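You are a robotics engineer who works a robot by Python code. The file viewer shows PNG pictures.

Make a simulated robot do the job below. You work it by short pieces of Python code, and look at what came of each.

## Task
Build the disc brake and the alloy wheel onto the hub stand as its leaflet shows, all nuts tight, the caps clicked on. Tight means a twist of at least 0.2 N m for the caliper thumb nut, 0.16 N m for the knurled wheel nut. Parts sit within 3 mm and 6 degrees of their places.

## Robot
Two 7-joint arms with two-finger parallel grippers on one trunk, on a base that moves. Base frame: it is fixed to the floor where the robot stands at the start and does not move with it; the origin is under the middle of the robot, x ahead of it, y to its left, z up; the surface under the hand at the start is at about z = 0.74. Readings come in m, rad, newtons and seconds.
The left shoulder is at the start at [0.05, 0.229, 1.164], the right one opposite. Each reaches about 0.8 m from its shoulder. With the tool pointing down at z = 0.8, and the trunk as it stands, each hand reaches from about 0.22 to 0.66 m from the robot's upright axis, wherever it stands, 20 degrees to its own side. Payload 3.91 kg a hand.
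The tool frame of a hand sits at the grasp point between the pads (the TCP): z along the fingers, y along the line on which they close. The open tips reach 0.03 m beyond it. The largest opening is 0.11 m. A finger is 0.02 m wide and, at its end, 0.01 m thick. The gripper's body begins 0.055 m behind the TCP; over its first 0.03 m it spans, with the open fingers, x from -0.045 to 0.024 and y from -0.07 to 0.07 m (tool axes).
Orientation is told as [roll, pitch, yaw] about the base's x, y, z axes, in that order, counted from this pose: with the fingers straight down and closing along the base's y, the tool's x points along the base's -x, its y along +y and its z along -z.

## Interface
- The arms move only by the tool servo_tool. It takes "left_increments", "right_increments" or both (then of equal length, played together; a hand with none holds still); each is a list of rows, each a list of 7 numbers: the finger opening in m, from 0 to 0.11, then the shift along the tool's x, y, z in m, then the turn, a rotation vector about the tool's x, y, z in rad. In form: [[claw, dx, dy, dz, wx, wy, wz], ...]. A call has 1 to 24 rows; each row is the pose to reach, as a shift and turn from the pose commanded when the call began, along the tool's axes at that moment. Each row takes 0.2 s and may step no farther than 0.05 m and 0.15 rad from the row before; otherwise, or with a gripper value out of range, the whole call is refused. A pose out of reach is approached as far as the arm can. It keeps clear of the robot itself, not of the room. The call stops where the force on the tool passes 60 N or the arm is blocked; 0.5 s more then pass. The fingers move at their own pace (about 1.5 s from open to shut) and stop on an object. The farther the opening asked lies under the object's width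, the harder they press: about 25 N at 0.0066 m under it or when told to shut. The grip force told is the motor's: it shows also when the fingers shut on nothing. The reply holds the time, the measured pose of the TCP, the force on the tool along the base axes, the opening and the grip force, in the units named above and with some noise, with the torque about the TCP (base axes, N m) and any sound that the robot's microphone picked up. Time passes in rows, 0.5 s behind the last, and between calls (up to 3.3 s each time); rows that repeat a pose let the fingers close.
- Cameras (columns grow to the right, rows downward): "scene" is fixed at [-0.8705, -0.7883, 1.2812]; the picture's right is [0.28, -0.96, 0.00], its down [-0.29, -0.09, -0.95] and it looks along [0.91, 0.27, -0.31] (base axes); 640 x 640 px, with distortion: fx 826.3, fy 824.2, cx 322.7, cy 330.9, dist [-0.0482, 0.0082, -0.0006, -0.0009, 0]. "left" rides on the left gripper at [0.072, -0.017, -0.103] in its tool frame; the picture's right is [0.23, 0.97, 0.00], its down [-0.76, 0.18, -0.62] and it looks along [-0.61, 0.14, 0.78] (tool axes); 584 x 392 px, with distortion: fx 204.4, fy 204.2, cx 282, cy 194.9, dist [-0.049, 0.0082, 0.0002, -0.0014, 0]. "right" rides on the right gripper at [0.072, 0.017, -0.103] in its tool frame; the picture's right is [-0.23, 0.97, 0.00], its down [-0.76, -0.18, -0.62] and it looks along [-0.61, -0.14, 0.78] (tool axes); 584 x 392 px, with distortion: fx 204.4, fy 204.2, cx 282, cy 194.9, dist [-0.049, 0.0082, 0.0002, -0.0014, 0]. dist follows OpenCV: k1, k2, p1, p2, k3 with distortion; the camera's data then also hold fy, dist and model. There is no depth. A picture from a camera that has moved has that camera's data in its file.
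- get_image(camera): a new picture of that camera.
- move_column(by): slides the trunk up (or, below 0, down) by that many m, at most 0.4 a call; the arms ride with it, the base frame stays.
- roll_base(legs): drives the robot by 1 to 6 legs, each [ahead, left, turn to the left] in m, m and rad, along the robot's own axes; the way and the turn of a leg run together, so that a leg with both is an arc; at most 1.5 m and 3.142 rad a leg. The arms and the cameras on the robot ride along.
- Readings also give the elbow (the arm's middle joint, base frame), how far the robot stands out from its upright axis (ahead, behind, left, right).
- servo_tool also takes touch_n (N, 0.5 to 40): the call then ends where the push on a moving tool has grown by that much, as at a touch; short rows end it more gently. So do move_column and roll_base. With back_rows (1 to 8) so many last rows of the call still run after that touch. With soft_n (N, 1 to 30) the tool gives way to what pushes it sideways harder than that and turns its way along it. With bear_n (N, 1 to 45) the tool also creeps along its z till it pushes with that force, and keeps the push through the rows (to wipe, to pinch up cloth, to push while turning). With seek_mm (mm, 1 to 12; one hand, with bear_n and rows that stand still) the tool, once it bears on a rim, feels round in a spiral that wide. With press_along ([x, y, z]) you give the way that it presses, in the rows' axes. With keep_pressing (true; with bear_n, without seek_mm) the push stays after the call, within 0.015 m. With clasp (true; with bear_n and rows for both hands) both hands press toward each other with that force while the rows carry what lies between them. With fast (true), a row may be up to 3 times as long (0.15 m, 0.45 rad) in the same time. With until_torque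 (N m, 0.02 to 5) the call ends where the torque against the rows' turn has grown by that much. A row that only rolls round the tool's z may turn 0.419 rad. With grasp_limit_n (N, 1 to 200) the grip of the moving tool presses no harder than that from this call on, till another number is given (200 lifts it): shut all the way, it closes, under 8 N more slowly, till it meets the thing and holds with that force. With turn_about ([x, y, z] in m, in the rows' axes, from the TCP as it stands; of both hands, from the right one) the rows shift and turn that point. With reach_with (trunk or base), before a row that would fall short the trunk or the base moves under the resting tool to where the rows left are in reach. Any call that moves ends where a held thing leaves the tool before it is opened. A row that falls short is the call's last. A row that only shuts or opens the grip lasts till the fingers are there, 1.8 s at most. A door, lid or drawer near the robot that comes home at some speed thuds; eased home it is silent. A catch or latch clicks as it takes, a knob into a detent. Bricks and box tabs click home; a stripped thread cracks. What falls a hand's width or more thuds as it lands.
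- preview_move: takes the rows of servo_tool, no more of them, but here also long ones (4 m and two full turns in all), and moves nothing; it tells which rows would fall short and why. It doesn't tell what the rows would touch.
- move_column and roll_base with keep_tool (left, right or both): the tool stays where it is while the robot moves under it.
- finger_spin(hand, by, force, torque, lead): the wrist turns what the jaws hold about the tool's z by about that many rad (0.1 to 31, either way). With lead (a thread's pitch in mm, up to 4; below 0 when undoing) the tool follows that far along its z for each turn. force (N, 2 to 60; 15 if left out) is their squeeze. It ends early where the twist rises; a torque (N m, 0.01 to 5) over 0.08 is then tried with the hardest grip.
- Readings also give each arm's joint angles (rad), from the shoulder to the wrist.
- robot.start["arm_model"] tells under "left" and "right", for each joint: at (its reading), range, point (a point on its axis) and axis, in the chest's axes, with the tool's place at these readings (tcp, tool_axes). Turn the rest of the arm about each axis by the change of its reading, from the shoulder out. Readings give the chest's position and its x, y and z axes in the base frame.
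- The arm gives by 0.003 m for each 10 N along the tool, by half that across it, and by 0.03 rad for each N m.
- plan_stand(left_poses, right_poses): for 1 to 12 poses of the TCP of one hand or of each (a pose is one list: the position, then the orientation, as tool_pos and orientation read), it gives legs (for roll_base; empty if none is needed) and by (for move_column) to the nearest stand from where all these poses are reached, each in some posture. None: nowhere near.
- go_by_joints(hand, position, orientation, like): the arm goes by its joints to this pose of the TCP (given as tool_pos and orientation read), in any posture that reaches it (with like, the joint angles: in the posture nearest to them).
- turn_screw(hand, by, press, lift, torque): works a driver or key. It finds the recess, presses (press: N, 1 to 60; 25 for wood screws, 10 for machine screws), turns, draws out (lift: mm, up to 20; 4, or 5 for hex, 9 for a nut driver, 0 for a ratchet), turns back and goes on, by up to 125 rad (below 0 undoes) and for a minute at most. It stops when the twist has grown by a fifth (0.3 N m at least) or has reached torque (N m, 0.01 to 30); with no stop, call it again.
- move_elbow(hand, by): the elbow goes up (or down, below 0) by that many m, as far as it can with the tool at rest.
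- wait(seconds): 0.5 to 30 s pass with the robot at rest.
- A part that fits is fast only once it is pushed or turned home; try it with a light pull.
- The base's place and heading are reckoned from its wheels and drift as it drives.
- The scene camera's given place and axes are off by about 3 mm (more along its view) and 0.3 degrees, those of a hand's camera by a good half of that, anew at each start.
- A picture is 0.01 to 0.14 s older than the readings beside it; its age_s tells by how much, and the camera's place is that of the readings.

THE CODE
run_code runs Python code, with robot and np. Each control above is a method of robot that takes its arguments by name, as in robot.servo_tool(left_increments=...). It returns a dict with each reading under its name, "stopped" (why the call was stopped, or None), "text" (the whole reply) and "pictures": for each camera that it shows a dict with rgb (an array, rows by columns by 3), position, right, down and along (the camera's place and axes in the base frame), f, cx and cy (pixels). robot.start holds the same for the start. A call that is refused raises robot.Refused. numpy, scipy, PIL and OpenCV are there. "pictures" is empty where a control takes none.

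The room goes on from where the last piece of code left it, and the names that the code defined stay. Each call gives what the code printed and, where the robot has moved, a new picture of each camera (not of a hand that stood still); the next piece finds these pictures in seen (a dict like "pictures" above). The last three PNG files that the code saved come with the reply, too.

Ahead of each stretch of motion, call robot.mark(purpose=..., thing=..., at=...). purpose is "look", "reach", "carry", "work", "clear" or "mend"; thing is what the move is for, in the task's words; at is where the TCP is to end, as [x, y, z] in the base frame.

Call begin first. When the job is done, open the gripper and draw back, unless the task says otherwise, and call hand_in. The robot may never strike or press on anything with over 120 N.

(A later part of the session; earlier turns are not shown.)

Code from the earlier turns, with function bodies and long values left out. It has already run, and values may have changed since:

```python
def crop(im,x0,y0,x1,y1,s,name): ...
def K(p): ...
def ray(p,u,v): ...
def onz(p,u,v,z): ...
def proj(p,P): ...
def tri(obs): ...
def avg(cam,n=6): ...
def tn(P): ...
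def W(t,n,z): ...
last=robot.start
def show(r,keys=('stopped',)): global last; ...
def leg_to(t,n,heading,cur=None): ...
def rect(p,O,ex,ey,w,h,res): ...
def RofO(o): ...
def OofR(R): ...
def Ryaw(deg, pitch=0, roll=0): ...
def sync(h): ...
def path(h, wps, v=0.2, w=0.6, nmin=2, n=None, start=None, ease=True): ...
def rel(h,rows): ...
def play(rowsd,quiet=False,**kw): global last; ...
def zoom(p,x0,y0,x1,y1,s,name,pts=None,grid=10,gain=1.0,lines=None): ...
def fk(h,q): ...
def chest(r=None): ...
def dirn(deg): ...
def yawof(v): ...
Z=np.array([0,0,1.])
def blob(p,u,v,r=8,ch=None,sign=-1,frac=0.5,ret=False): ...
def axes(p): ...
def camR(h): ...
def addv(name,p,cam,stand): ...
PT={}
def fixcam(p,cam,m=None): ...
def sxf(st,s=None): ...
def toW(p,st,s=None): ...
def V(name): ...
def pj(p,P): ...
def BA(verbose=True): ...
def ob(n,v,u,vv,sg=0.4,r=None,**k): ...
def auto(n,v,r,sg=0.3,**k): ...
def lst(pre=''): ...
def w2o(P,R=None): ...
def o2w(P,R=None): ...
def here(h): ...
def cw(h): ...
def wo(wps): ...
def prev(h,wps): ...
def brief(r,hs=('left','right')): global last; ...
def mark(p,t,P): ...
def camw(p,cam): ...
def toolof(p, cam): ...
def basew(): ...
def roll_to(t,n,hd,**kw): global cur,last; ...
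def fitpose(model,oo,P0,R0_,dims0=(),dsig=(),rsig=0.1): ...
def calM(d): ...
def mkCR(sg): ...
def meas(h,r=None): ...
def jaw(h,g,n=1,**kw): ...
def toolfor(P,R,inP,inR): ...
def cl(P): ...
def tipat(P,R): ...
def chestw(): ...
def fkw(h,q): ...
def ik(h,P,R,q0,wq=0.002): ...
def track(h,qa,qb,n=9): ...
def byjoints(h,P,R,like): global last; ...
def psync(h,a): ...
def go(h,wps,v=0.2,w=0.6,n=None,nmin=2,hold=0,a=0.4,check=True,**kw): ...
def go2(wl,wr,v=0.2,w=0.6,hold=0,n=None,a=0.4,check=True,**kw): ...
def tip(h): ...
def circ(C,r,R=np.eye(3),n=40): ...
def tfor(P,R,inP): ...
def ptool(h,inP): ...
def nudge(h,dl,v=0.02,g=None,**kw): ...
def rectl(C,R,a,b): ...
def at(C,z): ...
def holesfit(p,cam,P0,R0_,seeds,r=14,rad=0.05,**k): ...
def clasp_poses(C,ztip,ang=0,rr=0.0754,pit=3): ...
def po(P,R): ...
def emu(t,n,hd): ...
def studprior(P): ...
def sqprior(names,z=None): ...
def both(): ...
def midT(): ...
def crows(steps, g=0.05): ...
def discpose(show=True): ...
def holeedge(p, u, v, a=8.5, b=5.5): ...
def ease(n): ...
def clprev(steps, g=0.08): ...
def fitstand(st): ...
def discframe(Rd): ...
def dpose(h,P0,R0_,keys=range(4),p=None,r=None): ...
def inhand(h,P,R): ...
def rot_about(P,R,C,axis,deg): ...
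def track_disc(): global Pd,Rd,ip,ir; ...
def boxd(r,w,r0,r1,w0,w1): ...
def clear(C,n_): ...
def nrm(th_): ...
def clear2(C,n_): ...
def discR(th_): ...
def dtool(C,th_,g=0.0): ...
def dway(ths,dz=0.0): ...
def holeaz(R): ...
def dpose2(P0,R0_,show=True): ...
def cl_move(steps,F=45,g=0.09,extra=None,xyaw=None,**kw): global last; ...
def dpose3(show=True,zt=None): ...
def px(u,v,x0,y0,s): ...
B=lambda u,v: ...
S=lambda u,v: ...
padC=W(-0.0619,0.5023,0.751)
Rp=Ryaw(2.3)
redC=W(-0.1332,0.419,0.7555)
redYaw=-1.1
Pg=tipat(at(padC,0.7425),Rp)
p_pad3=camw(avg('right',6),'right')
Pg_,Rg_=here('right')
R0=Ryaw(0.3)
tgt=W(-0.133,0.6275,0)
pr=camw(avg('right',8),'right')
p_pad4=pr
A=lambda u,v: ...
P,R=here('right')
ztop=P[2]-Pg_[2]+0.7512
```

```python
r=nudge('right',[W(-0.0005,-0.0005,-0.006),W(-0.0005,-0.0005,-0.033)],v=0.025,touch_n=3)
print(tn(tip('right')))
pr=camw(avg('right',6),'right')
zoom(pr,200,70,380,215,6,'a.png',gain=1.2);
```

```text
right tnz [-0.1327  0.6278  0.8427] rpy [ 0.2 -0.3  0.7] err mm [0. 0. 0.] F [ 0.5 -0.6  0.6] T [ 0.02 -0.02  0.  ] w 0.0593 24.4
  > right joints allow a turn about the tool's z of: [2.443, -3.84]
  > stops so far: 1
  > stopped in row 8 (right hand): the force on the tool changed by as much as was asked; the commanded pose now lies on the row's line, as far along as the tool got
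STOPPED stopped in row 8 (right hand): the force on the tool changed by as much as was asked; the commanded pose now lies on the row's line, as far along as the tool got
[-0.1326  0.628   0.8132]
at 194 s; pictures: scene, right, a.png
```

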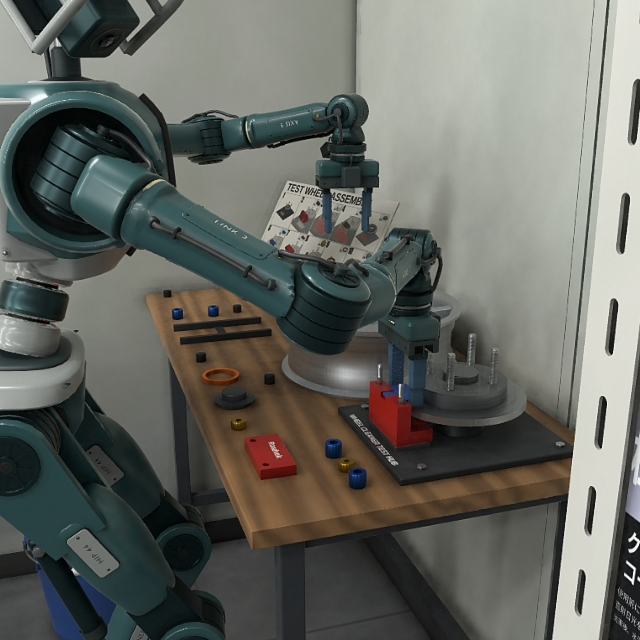

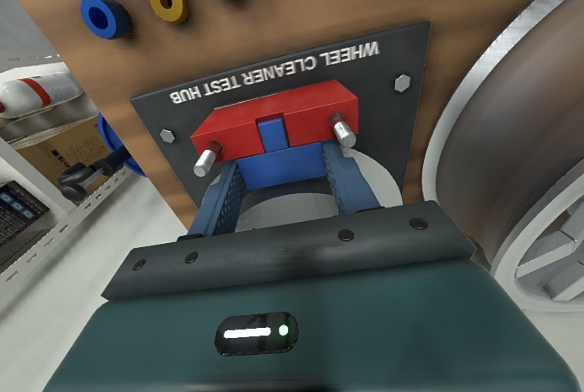

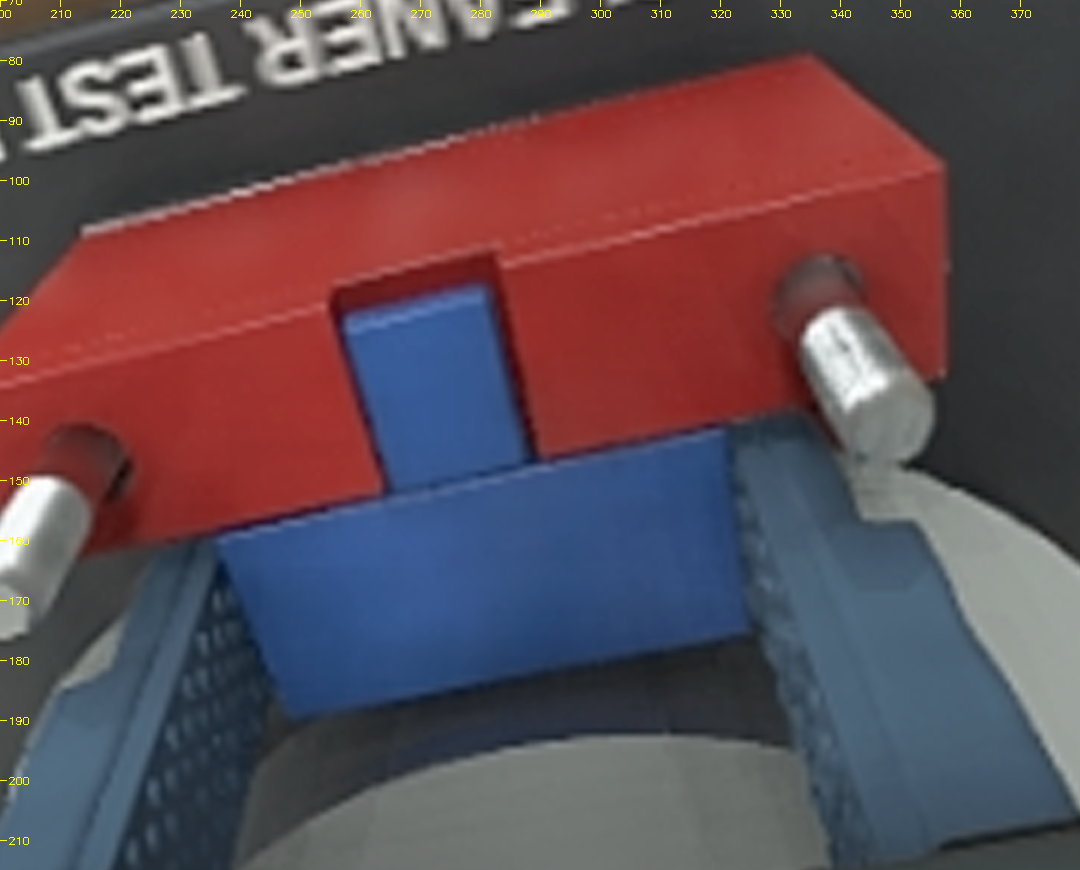

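```python
p_pad5=pr
P,R=here('right');ztop=P[2]-Pg_[2]+0.7512
print('ztop',ztop)
print('pad',[np.round(tn(onz(pr,*A(*q),ztop)),4).tolist() for q in [(216,537),(728,428),(754,633),(290,718)]])
print('tab',[np.round(tn(onz(pr,*A(*q),ztop-0.0005)),4).tolist() for q in [(345,325),(490,290),(527,458),(389,485)]])
print('wall',[np.round(tn(onz(pr,*A(*q),0.8203)),4).tolist() for q in [(946,165),(946,376),(538,460),(500,265),(329,302),(385,493)]])
for a,b in [((946,165),(866,99)),((946,376),(874,285)),((538,460),(526,357)),((500,265),(493,188)),((329,302),(344,222)),((891,426),(812,308))]:
    P_,e=tri([(pr,*A(*a)),(p_pad4,*A(*b))]);print(tn(P_),e)
print(robot.wait(seconds=0.5)['right_mean force'] if 0 else '')
ps=fixcam(avg('scene',8),'scene')
zoom(ps,360,350,440,430,12,'b.png',gain=1.6);
zoom(pr,240,105,300,165,16,'a.png',gain=1.4);
```

```text
ztop 0.8210481675027834
pad [[-0.1625, 0.6157, 0.821], [-0.1031, 0.6153, 0.821], [-0.1028, 0.6429, 0.821], [-0.1625, 0.6428, 0.821]]
tab [[-0.1408, 0.5954, 0.8205], [-0.1253, 0.5952, 0.8205], [-0.1254, 0.6142, 0.8205], [-0.1412, 0.614, 0.8205]]
wall [[-0.0792, 0.5928, 0.8203], [-0.0793, 0.6147, 0.8203], [-0.1242, 0.6149, 0.8203], [-0.1237, 0.593, 0.8203], [-0.1417, 0.5928, 0.8203], [-0.142, 0.615, 0.8203]]
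[-0.083   0.5872  0.8363] [array([ 1.8, -2.1]), array([-1.4,  1.8])]
[-0.0835  0.6057  0.8381] [array([ 1.9, -1.4]), array([-1.6,  1.2])]
[-0.1213  0.5982  0.8557] [array([ 1.6, -0.2]), array([-1.3,  0.1])]
[-0.1206  0.5804  0.8625] [array([ 1.7, -0.1]), array([-1.4,  0.1])]
[-0.1337  0.5809  0.8601] [array([0.3, 0.1]), array([-0.3, -0.1])]
[-0.0951  0.5967  0.8638] [array([ 2.2, -1.4]), array([-1.7,  1.2])]
at 194 s; pictures: b.png, a.png
```

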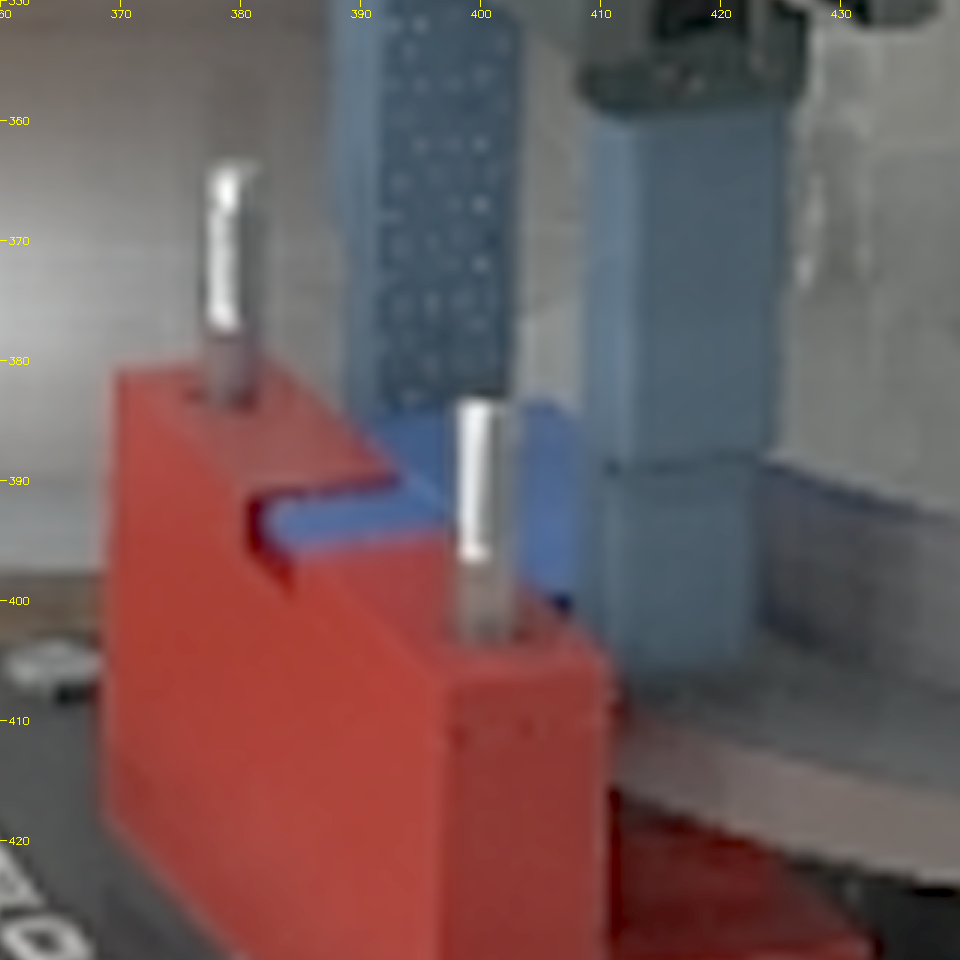

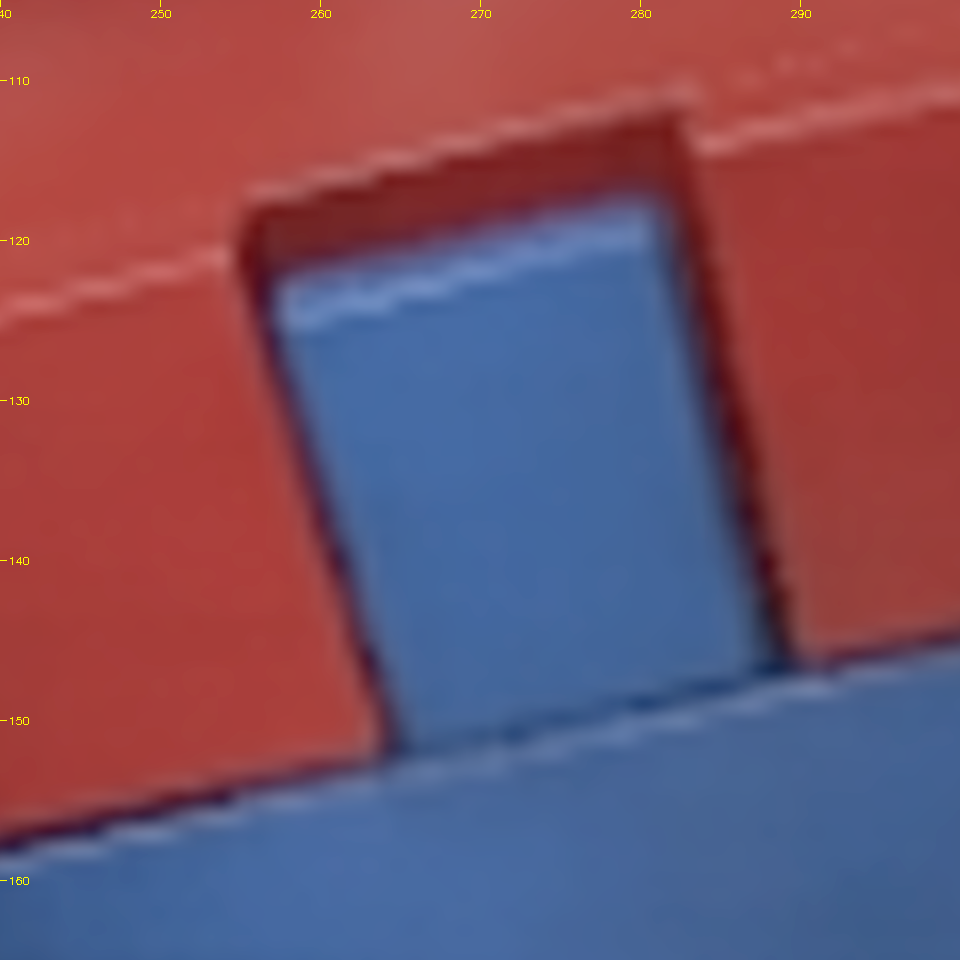

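```python
r=nudge('right',[W(0.0003,0.0008,-0.001),W(0.0003,0.0008,-0.007)],v=0.008,touch_n=4)
print(tn(tip('right')))
pr=camw(avg('right',6),'right')
zoom(pr,200,70,380,215,6,'a.png',gain=1.2);
ps=fixcam(avg('scene',8),'scene')
zoom(ps,360,350,440,430,12,'b.png',gain=1.6);
```

```text
right tnz [-0.1325  0.6285  0.8411] rpy [-0.  -0.1  0.6] err mm [0. 0. 0.] F [-0.3 -0.7  0.6] T [ 0.02 -0.02 -0.03] w 0.0593 24.5
  > right joints allow a turn about the tool's z of: [2.443, -3.84]
  > stops so far: 1
  > stopped in row 4 (right hand): the force on the tool changed by as much as was asked; the commanded pose now lies on the row's line, as far along as the tool got
STOPPED stopped in row 4 (right hand): the force on the tool changed by as much as was asked; the commanded pose now lies on the row's line, as far along as the tool got
[-0.1325  0.6285  0.8116]
at 196 s; pictures: scene, a.png, b.png
```

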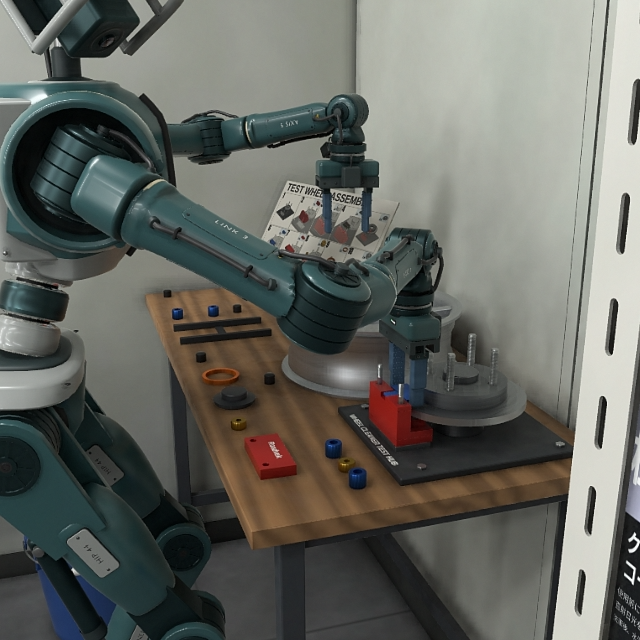

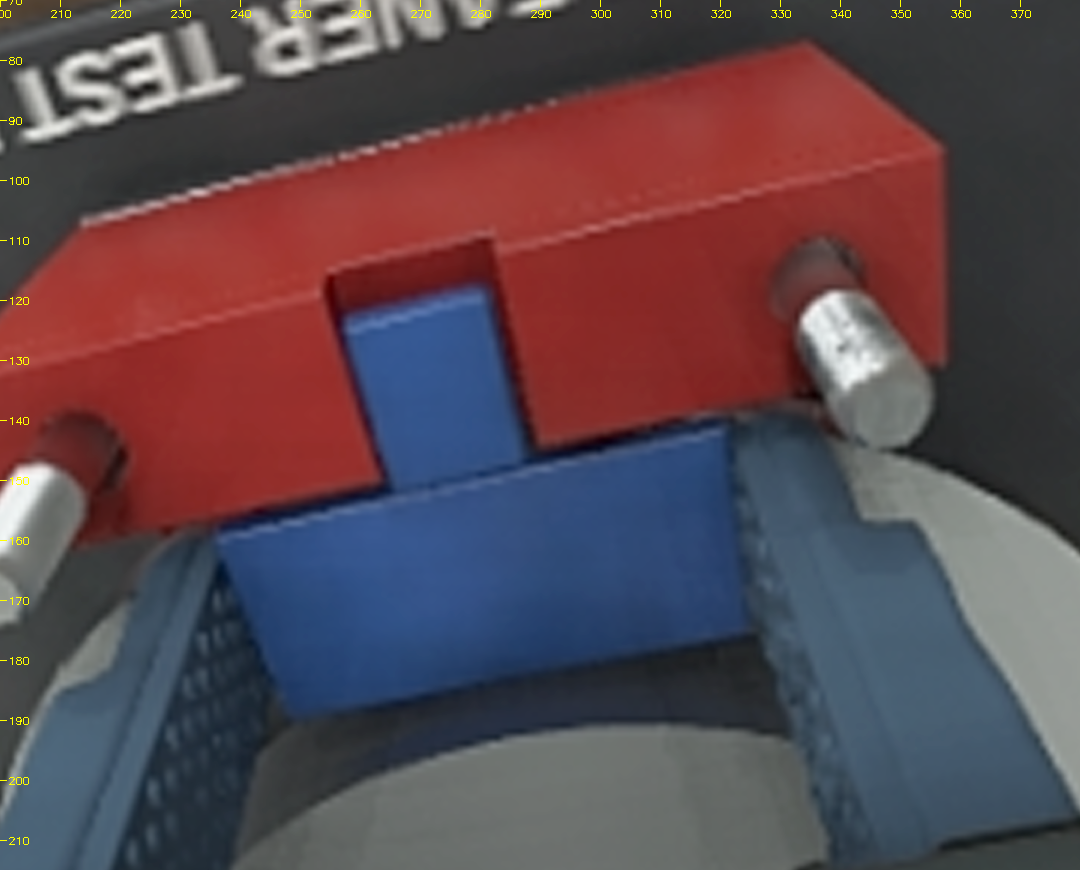

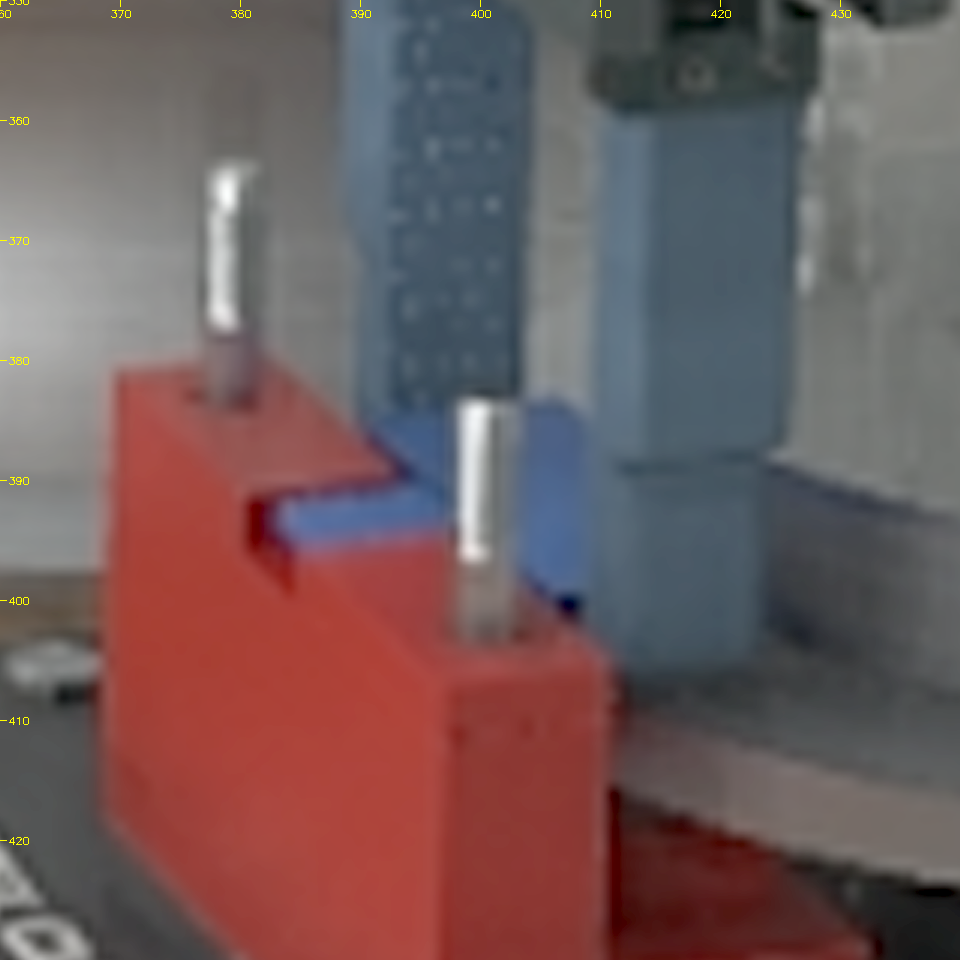

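```python
mark('clear','blue outer pad',tipat(at(tgt,0.866),R0))
r=jaw('right',0.072,n=1)
P,R=cw('right');Rr=Ryaw(redYaw-0.4)
Ph=tipat(at(redC,0.768),Rr)
r=go('right',[(P+Z*0.055,R,0.072)],v=0.12,a=0)
p_pad6=camw(avg('right',6),'right')
mark('reach','red outer caliper half',tipat(at(redC,0.745),Rr))
r=go('right',[(W(-0.133,0.56,0.897),R,0.11),(Ph+Z*0.045,Rr,0.11),(Ph,Rr,0.11)],v=0.16,a=0.4,hold=1)
pr=camw(avg('right',8),'right');p_red=pr
zoom(p_pad6,200,50,380,195,6,'b.png',gain=1.2);
zoom(pr,185,70,385,215,6,'a.png',gain=1.2);print(tn(o2w(np.array(last['right_elbow']),np.eye(3))[0]),last['right_joint angles'])
```

```text
right tnz [-0.1325  0.6285  0.8411] rpy [-0.  -0.1  0.6] err mm [-0. -0. -0.] F [-0.3 -0.1  0.1] T [-0.03  0.03  0.01] w 0.0722 0.1
  > left_mean force: [-0.16, -0.05, 0.11]
  > right_mean force: [0.11, -0.2, 0.0]
  > right joints allow a turn about the tool's z of: [2.443, -3.84]
  > stops so far: 1
right tnz [-0.1323  0.6293  0.8969] rpy [ 0.  -0.1  0.6] err mm [0.2 0.8 0.8] F [ 1.  -1.  -0.5] T [-0.01 -0.01 -0.02] w 0.0722 0.0
  > right joints allow a turn about the tool's z of: [2.269, -3.84]
  > stops so far: 1
right tnz [-0.1312  0.4197  0.795 ] rpy [-0.2  0.  -1.6] err mm [ 2.   0.7 -2.5] F [ 0.4 -0.6  0.5] T [ 0.03 -0.01 -0.02] w 0.1099 0.0
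  > right joints allow a turn about the tool's z of: [2.094, -4.887]
  > stops so far: 1
[-0.4177  0.3308  0.994 ] [0.733, 0.801, -1.401, 2.272, 0.846, -1.593, 1.358]
at 200 s; pictures: scene, right, b.png, a.png
```

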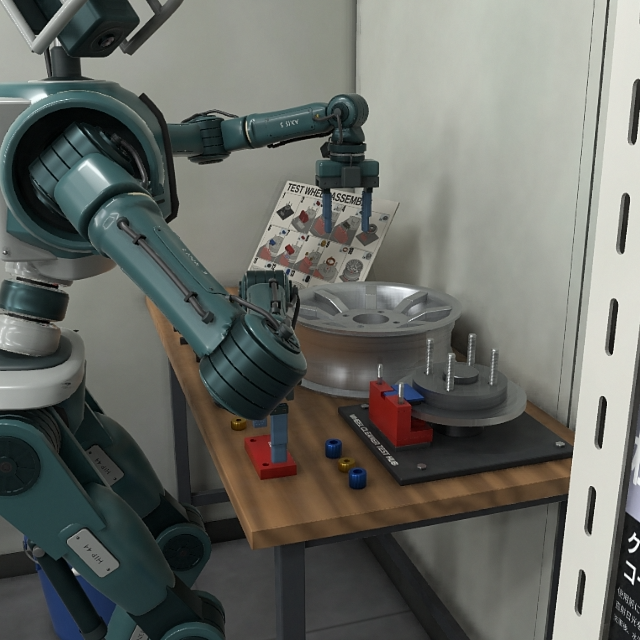

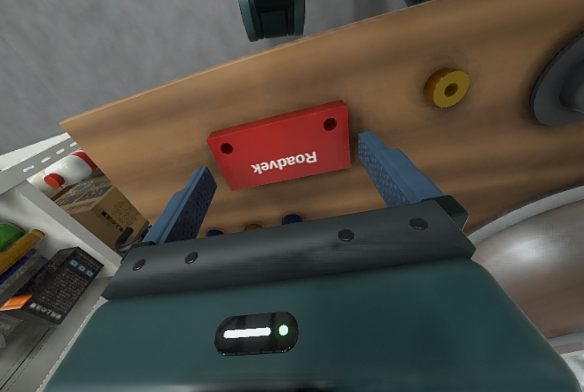

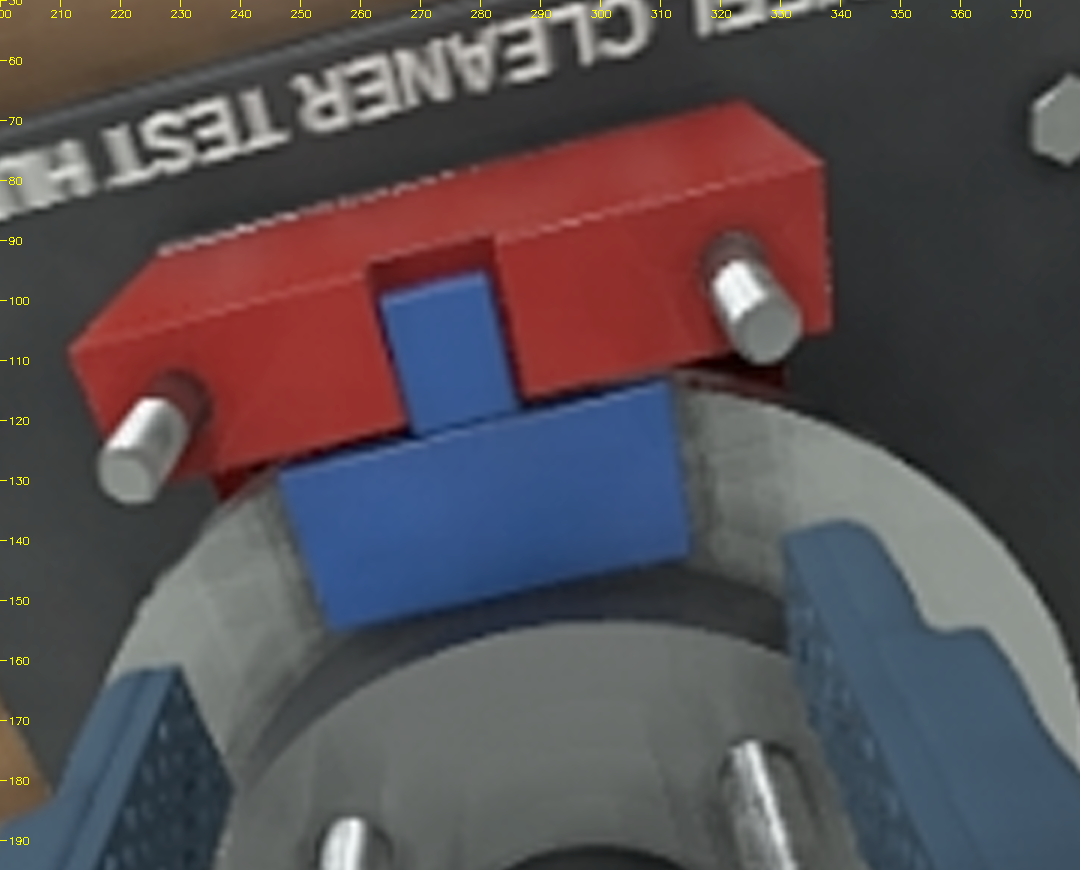

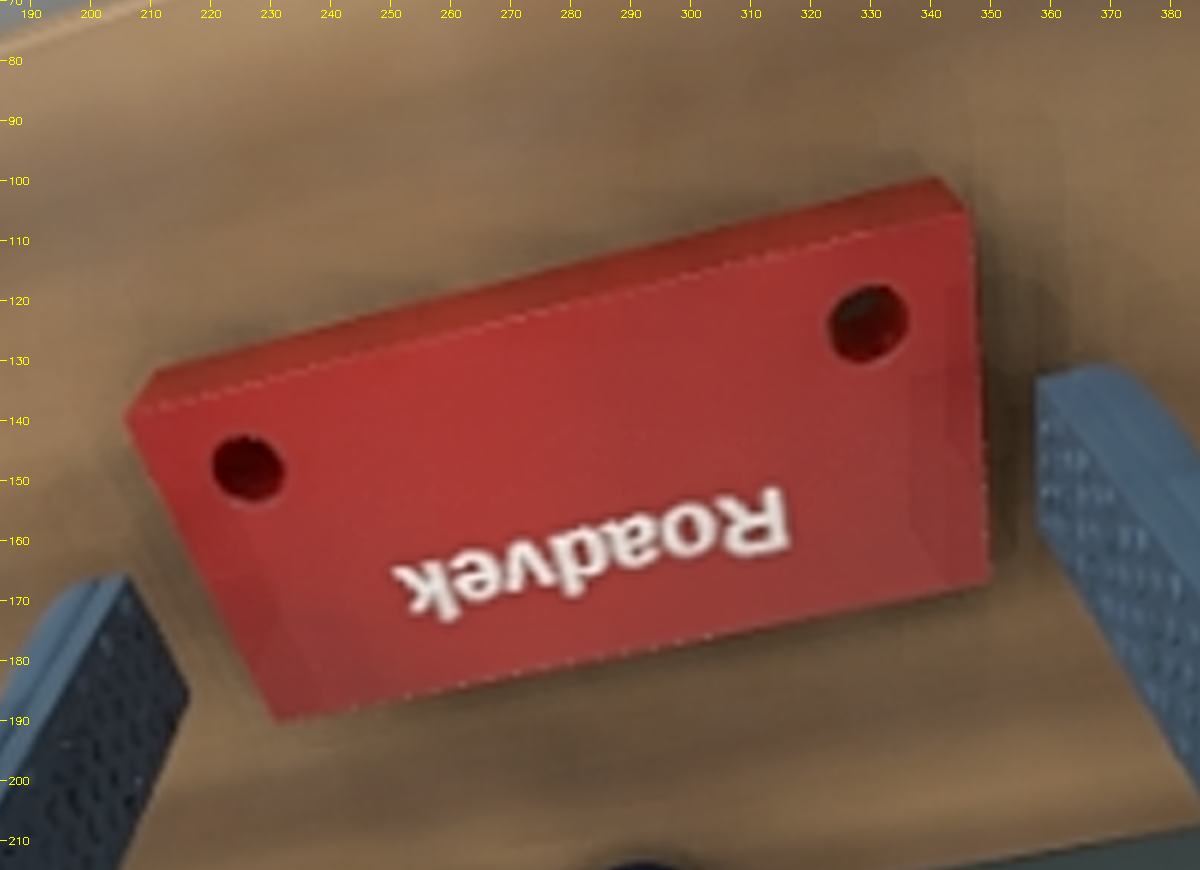

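```python
A=lambda u,v:px(u,v,185,70,6)
P,R=here('right');zt=tip('right')[2];print(zt)
for z in (0.7545,0.7555,0.7565):
    c=[tn(onz(pr,*A(*q),z)) for q in [(124,418),(970,211),(993,579),(277,724),(249,470),(868,323)]]
    print(z,[np.round(x,4).tolist() for x in c],np.linalg.norm(c[4]-c[5]),np.linalg.norm(c[0]-c[1]))
print('bottom',[np.round(tn(onz(pr,*A(*q),0.74)),4).tolist() for q in [(157,370),(937,175)]])
print('tips',[np.round(tn(onz(pr,*A(*q),zt)),4).tolist() for q in [(128,577),(190,695),(1036,380),(1037,525)]])
print(tn(tip('right')))
```

```text
0.7655082258535986
0.7545 [[-0.1837, 0.3934, 0.7545], [-0.0791, 0.3954, 0.7545], [-0.0796, 0.4451, 0.7545], [-0.1846, 0.4432, 0.7545], [-0.1714, 0.4041, 0.7545], [-0.092, 0.4054, 0.7545]] 0.07939020763824635 0.10455820897615921
0.7555 [[-0.1832, 0.3931, 0.7555], [-0.0794, 0.3951, 0.7555], [-0.0799, 0.4445, 0.7555], [-0.1841, 0.4426, 0.7555], [-0.171, 0.4037, 0.7555], [-0.0921, 0.405, 0.7555]] 0.0788435276181122 0.10383822239987091
0.7565 [[-0.1827, 0.3928, 0.7565], [-0.0796, 0.3948, 0.7565], [-0.0801, 0.4438, 0.7565], [-0.1836, 0.4419, 0.7565], [-0.1706, 0.4033, 0.7565], [-0.0923, 0.4046, 0.7565]] 0.07829684759797802 0.10311823582358262
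bottom [[-0.1833, 0.3929, 0.74], [-0.0795, 0.3949, 0.74]]
tips [[-0.1879, 0.4094, 0.7655], [-0.1886, 0.4284, 0.7655], [-0.0757, 0.4124, 0.7655], [-0.0763, 0.4313, 0.7655]]
[-0.1313  0.4197  0.7655]
at 200 s; pictures: none, as the robot has not moved
```

```python
r=nudge('right',[W(0,0,-0.0245)],v=0.025,touch_n=3)
print(tn(tip('right')))
if not r['stopped']:
    r=jaw('right',0.097,n=2)
pr=camw(avg('right',8),'right');p_red2=pr;Pg_,Rg_=here('right')
zoom(pr,175,80,375,225,6,'a.png',gain=1.2);
```

```text
right tnz [-0.1318  0.4177  0.7729] rpy [-0.3 -0.  -1.7] err mm [ 1.4 -1.4 -0.1] F [-0.8 -1.5 -0.1] T [-0.03 -0.01 -0.01] w 0.1099 0.0
  > right joints allow a turn about the tool's z of: [2.618, -4.887]
  > stops so far: 1
[-0.1319  0.4177  0.7434]
right tnz [-0.1317  0.4176  0.7729] rpy [-0.3 -0.  -1.7] err mm [ 1.5 -1.4 -0.1] F [ 0.7 -0.1  0.4] T [-0.   -0.12  0.05] w 0.1056 21.8
  > left_mean force: [0.02, 0.19, -0.12]
  > right_mean force: [0.07, 0.04, 0.42]
  > right joints allow a turn about the tool's z of: [2.618, -4.887]
  > stops so far: 1
at 202 s; pictures: scene, right, a.png
```

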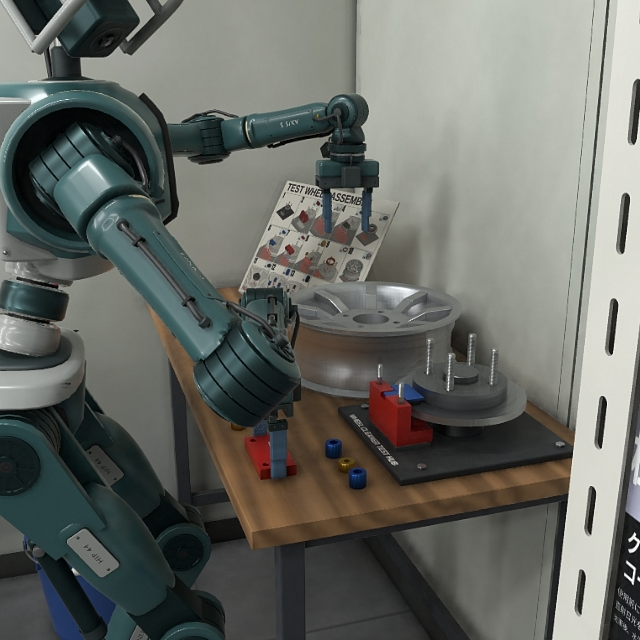

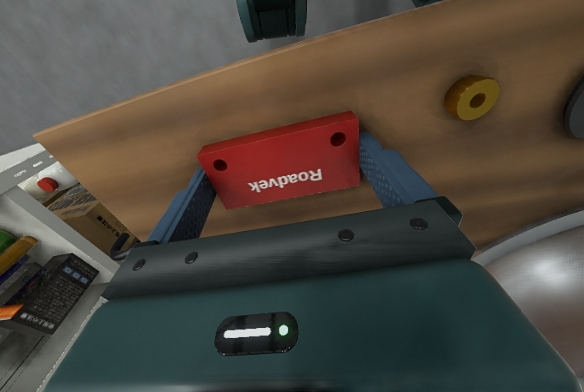

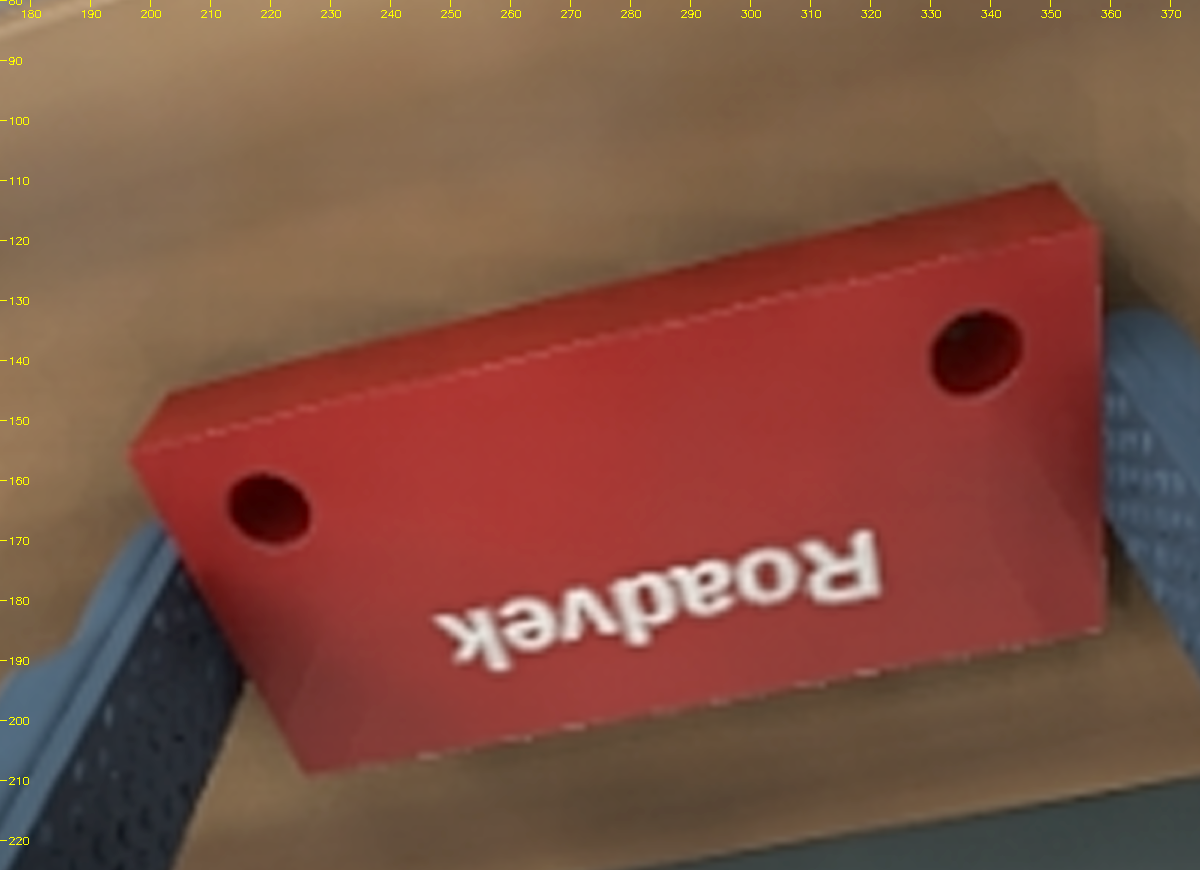

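```python
A=lambda u,v:px(u,v,175,80,6)
rq=[(128,457),(1099,225),(1103,630),(305,776),(270,510),(976,353)]
for z in (0.7535,0.7545,0.7555):
    c=[tn(onz(pr,*A(*q),z)) for q in rq]
    print(z,[np.round(x,4).tolist() for x in c],np.linalg.norm(c[4]-c[5]),np.linalg.norm(c[0]-c[1]))
zt=0.754
hh=[onz(pr,*A(*q),zt) for q in rq]
redT=[Rg_.T@(x-Pg_) for x in hh];print(np.round(redT,4))
print('bottom',[np.round(tn(onz(pr,*A(*q),0.7385)),4).tolist() for q in [(168,395),(1055,180)]])
mid=(redT[4]+redT[5])/2;d=redT[5]-redT[4];print('yaw in hand',np.degrees(np.arctan2(d[0],d[1])))
Rt=Ryaw(-0.3)
pm=W(-0.1327,0.6012,0.857+0.0155)
Pt=pm-Rt@mid;print(tn(Pt),tn(Rt@d))
mark('carry','red outer caliper half',Pt-Z*0.037)
P,R=cw('right')
r=go('right',[(P+Z*0.04,R,0.097),(W(-0.133,0.50,Pt[2]+0.015),Rt,0.097),(Pt+Z*0.015,Rt,0.097),(Pt,Rt,0.097)],v=0.11,a=0.3,hold=1)
pr=camw(avg('right',8),'right');p_red3=pr
zoom(pr,175,60,375,205,6,'a.png',gain=1.2);
ps=fixcam(avg('scene',8),'scene')
zoom(ps,355,335,435,415,12,'b.png',gain=1.6);
```

```text
0.7535 [[-0.1856, 0.3937, 0.7535], [-0.0782, 0.3953, 0.7535], [-0.0796, 0.4468, 0.7535], [-0.1868, 0.4442, 0.7535], [-0.1729, 0.4043, 0.7535], [-0.0916, 0.406, 0.7535]] 0.08135093996429618 0.1074359141153878
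0.7545 [[-0.185, 0.3933, 0.7545], [-0.0784, 0.3949, 0.7545], [-0.0799, 0.446, 0.7545], [-0.1862, 0.4434, 0.7545], [-0.1724, 0.4039, 0.7545], [-0.0918, 0.4055, 0.7545]] 0.08069500029232188 0.10656964903849954
0.7555 [[-0.1844, 0.393, 0.7555], [-0.0787, 0.3945, 0.7555], [-0.0802, 0.4452, 0.7555], [-0.1856, 0.4426, 0.7555], [-0.1719, 0.4034, 0.7555], [-0.0919, 0.405, 0.7555]] 0.08003906062034762 0.10570338396161126
[[ 0.0225 -0.0542  0.0191]
 [ 0.024   0.0528  0.0186]
 [-0.0273  0.0529  0.0186]
 [-0.0277 -0.0539  0.0191]
 [ 0.0123 -0.0412  0.0191]
 [ 0.013   0.0398  0.0187]]
bottom [[-0.1854, 0.3932, 0.7385], [-0.0786, 0.3951, 0.7385]]
yaw in hand 0.5064520357852731
[-0.132   0.6139  0.8914] [ 0.081  -0.0003  0.0004]
right tnz [-0.1323  0.6127  0.8908] rpy [ 0.3 -0.1 -0.4] err mm [-0.3 -1.2 -0.6] F [-0.1 -0.4 -3.1] T [ 0.02  0.03 -0.01] w 0.1056 21.8
  > right joints allow a turn about the tool's z of: [2.094, -4.014]
  > stops so far: 1
at 206 s; pictures: scene, right, a.png, b.png
```

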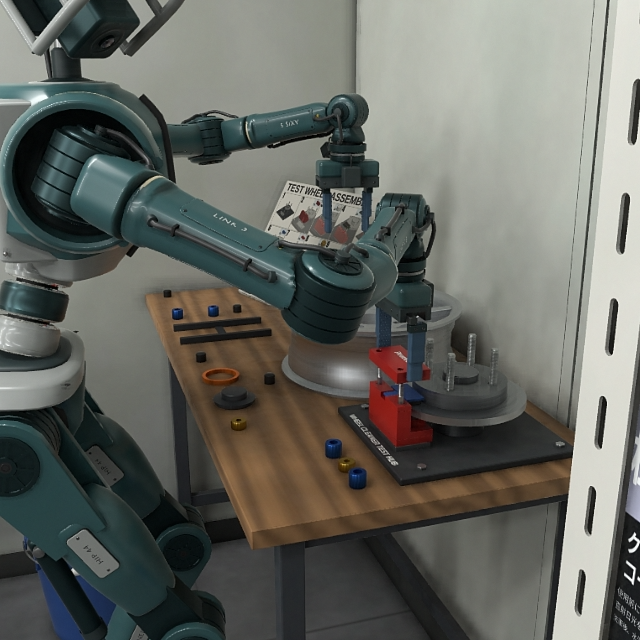

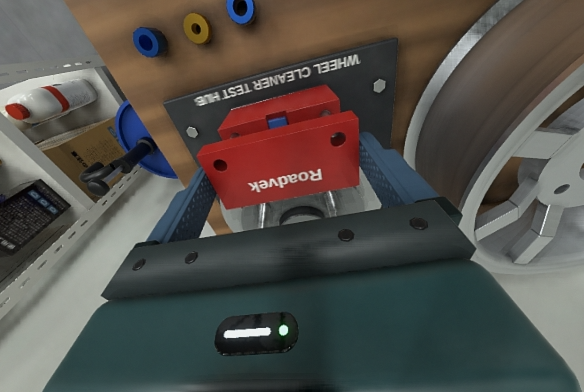

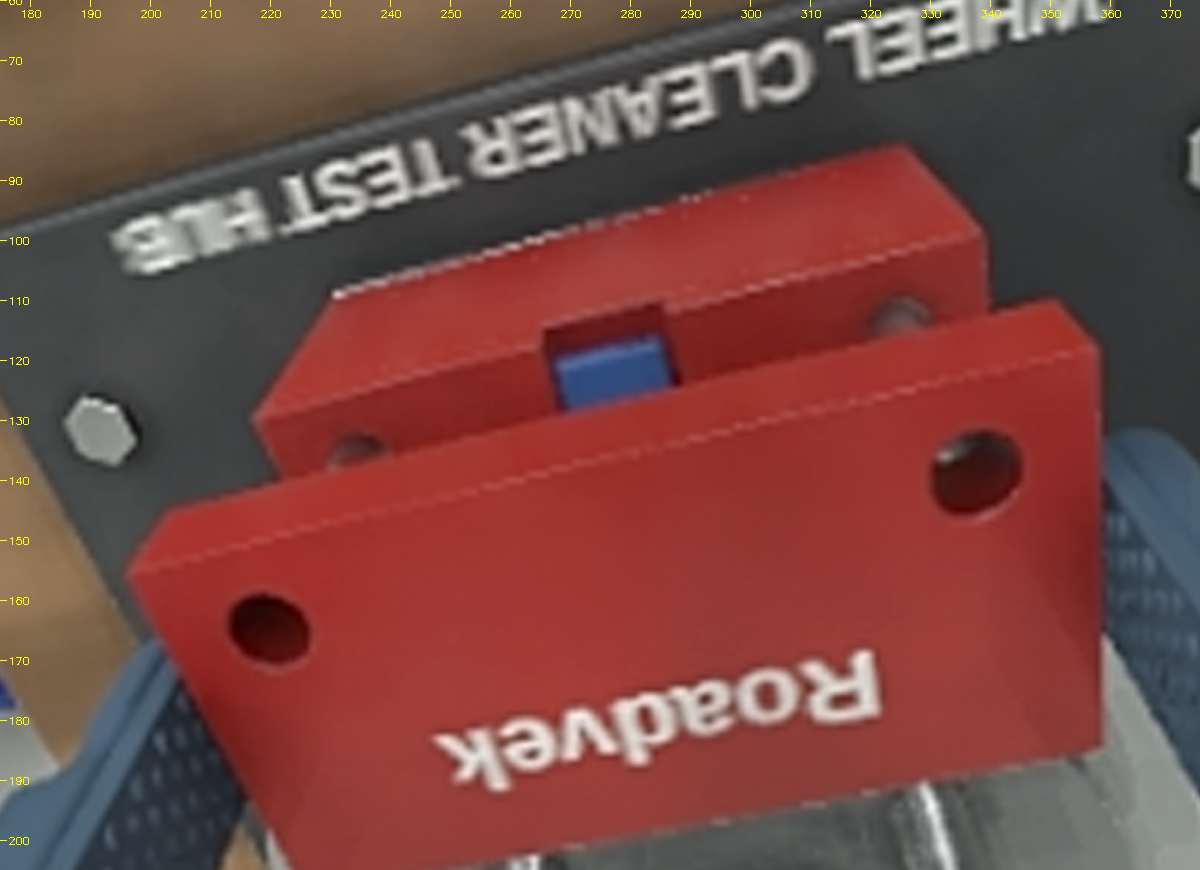

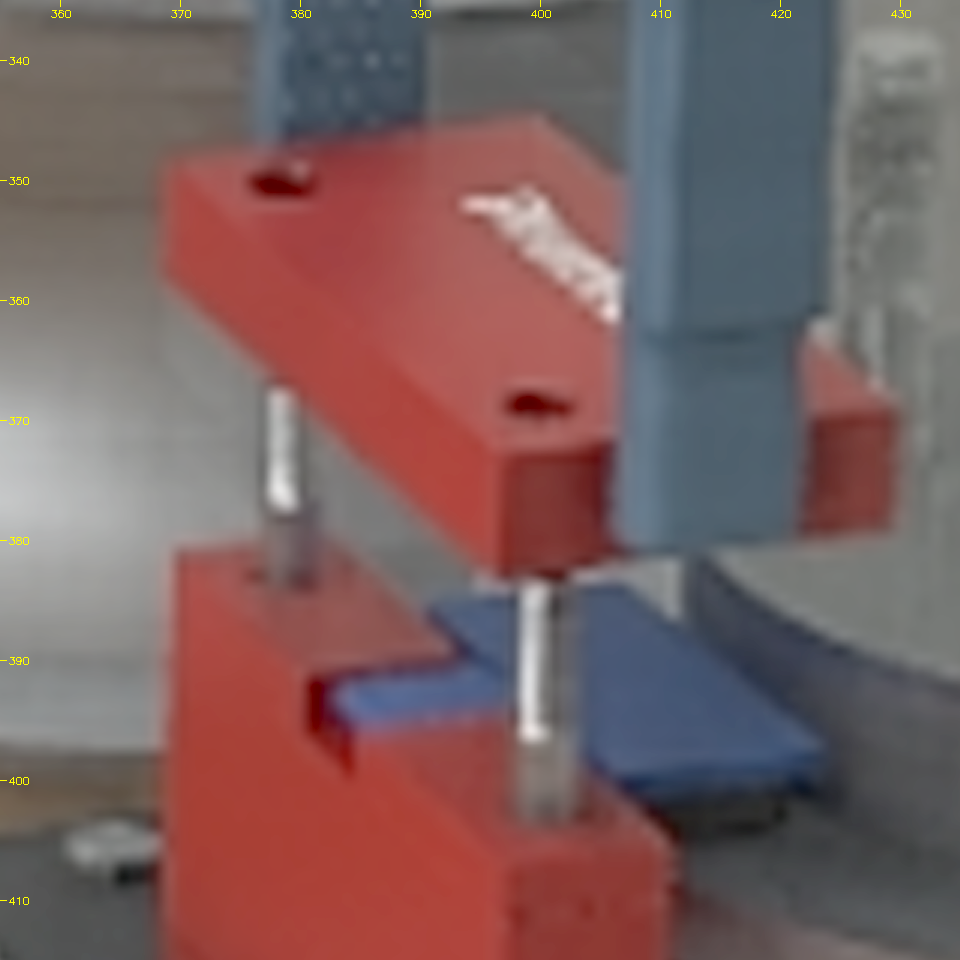

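```python
A=lambda u,v:px(u,v,175,60,6)
def byscale(p,a,b,L):
    from scipy.optimize import brentq
    z=brentq(lambda z:np.linalg.norm(onz(p,*a,z)-onz(p,*b,z))-L,p['position'][2]-0.5,p['position'][2]-0.03)
    return tn(onz(p,*a,z)),tn(onz(p,*b,z))
print('wall top',byscale(pr,A(252,418),A(987,235),0.106))
print('wall bot',byscale(pr,A(334,293),A(906,145),0.106))
print('part top',byscale(pr,A(127,576),A(1100,346),0.106))
print('part bot',byscale(pr,A(168,514),A(1056,299),0.106))
print('holes',byscale(pr,A(270,630),A(976,473),0.080))
print('pinbase',[tn(onz(pr,*A(*q),0.8203)) for q in [(358,465),(900,330)]])
print('notch',[tn(onz(pr,*A(*q),0.8203)) for q in [(540,348),(668,316)]])
# earlier views: pins relative to wall corners
B=lambda u,v:px(u,v,200,70,6)
print('v4 wall',byscale(p_pad4,B(8,305),B(866,99),0.106),'pins',byscale(p_pad4,B(65,467),B(812,308),0.080))
B=lambda u,v:px(u,v,200,50,6)
print('v6 wall',byscale(p_pad6,B(68,350),B(824,162),0.106),'pins',byscale(p_pad6,B(130,475),B(768,333),0.080))
S=lambda u,v:px(u,v,355,335,12)
print('scene holes',[tn(onz(ps,*S(*q),0.8715)) for q in [(281,182),(537,405)]],'pins',[tn(onz(ps,*S(*q),0.8203)) for q in [(291,577),(548,813)]])
```

```text
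wall top (array([-0.1848,  0.5907,  0.8213]), array([-0.0788,  0.5909,  0.8213]))
wall bot (array([-0.1846,  0.5902,  0.7597]), array([-0.0786,  0.5905,  0.7597]))
part top (array([-0.1853,  0.589 ,  0.873 ]), array([-0.0793,  0.589 ,  0.873 ]))
part bot (array([-0.1853,  0.5888,  0.8573]), array([-0.0793,  0.5889,  0.8573]))
holes (array([-0.1725,  0.5992,  0.8733]), array([-0.0925,  0.5995,  0.8733]))
pinbase [array([-0.1728,  0.6017,  0.8203]), array([-0.0915,  0.6011,  0.8203])]
notch [array([-0.1414,  0.5916,  0.8203]), array([-0.1228,  0.5916,  0.8203])]
v4 wall (array([-0.1841,  0.5907,  0.8199]), array([-0.0781,  0.5903,  0.8199])) pins (array([-0.1718,  0.6008,  0.8514]), array([-0.0918,  0.6011,  0.8514]))
v6 wall (array([-0.185 ,  0.5916,  0.8217]), array([-0.079 ,  0.5912,  0.8217])) pins (array([-0.1726,  0.6019,  0.8507]), array([-0.0926,  0.6024,  0.8507]))
scene holes [array([-0.0867,  0.601 ,  0.8715]), array([-0.1693,  0.6004,  0.8715])] pins [array([-0.0916,  0.6015,  0.8203]), array([-0.1715,  0.6024,  0.8203])]
at 206 s; pictures: none, as the robot has not moved
```

```python
r=nudge('right',[W(0.0006,0.0019,-0.001),W(0.0006,0.0019,-0.004),W(0.0006,0.0019,-0.040)],v=0.018,touch_n=4)
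print(tn(tip('right')))
pr=camw(avg('right',6),'right')
zoom(pr,175,80,375,225,6,'a.png',gain=1.2);
ps=fixcam(avg('scene',8),'scene')
zoom(ps,355,345,435,425,12,'b.png',gain=1.6);
```

```text
right tnz [-0.1314  0.6153  0.8852] rpy [ 0.3  0.  -0.4] err mm [0. 0. 0.] F [ 0.4  0.8 -1.8] T [ 0.04  0.   -0.01] w 0.1056 21.4
  > right joints allow a turn about the tool's z of: [2.094, -4.014]
  > stops so far: 1
  > stopped in row 5 (right hand): the force on the tool changed by as much as was asked; the commanded pose now lies on the row's line, as far along as the tool got
STOPPED stopped in row 5 (right hand): the force on the tool changed by as much as was asked; the commanded pose now lies on the row's line, as far along as the tool got
[-0.1312  0.6153  0.8557]
at 207 s; pictures: scene, right, a.png, b.png
```

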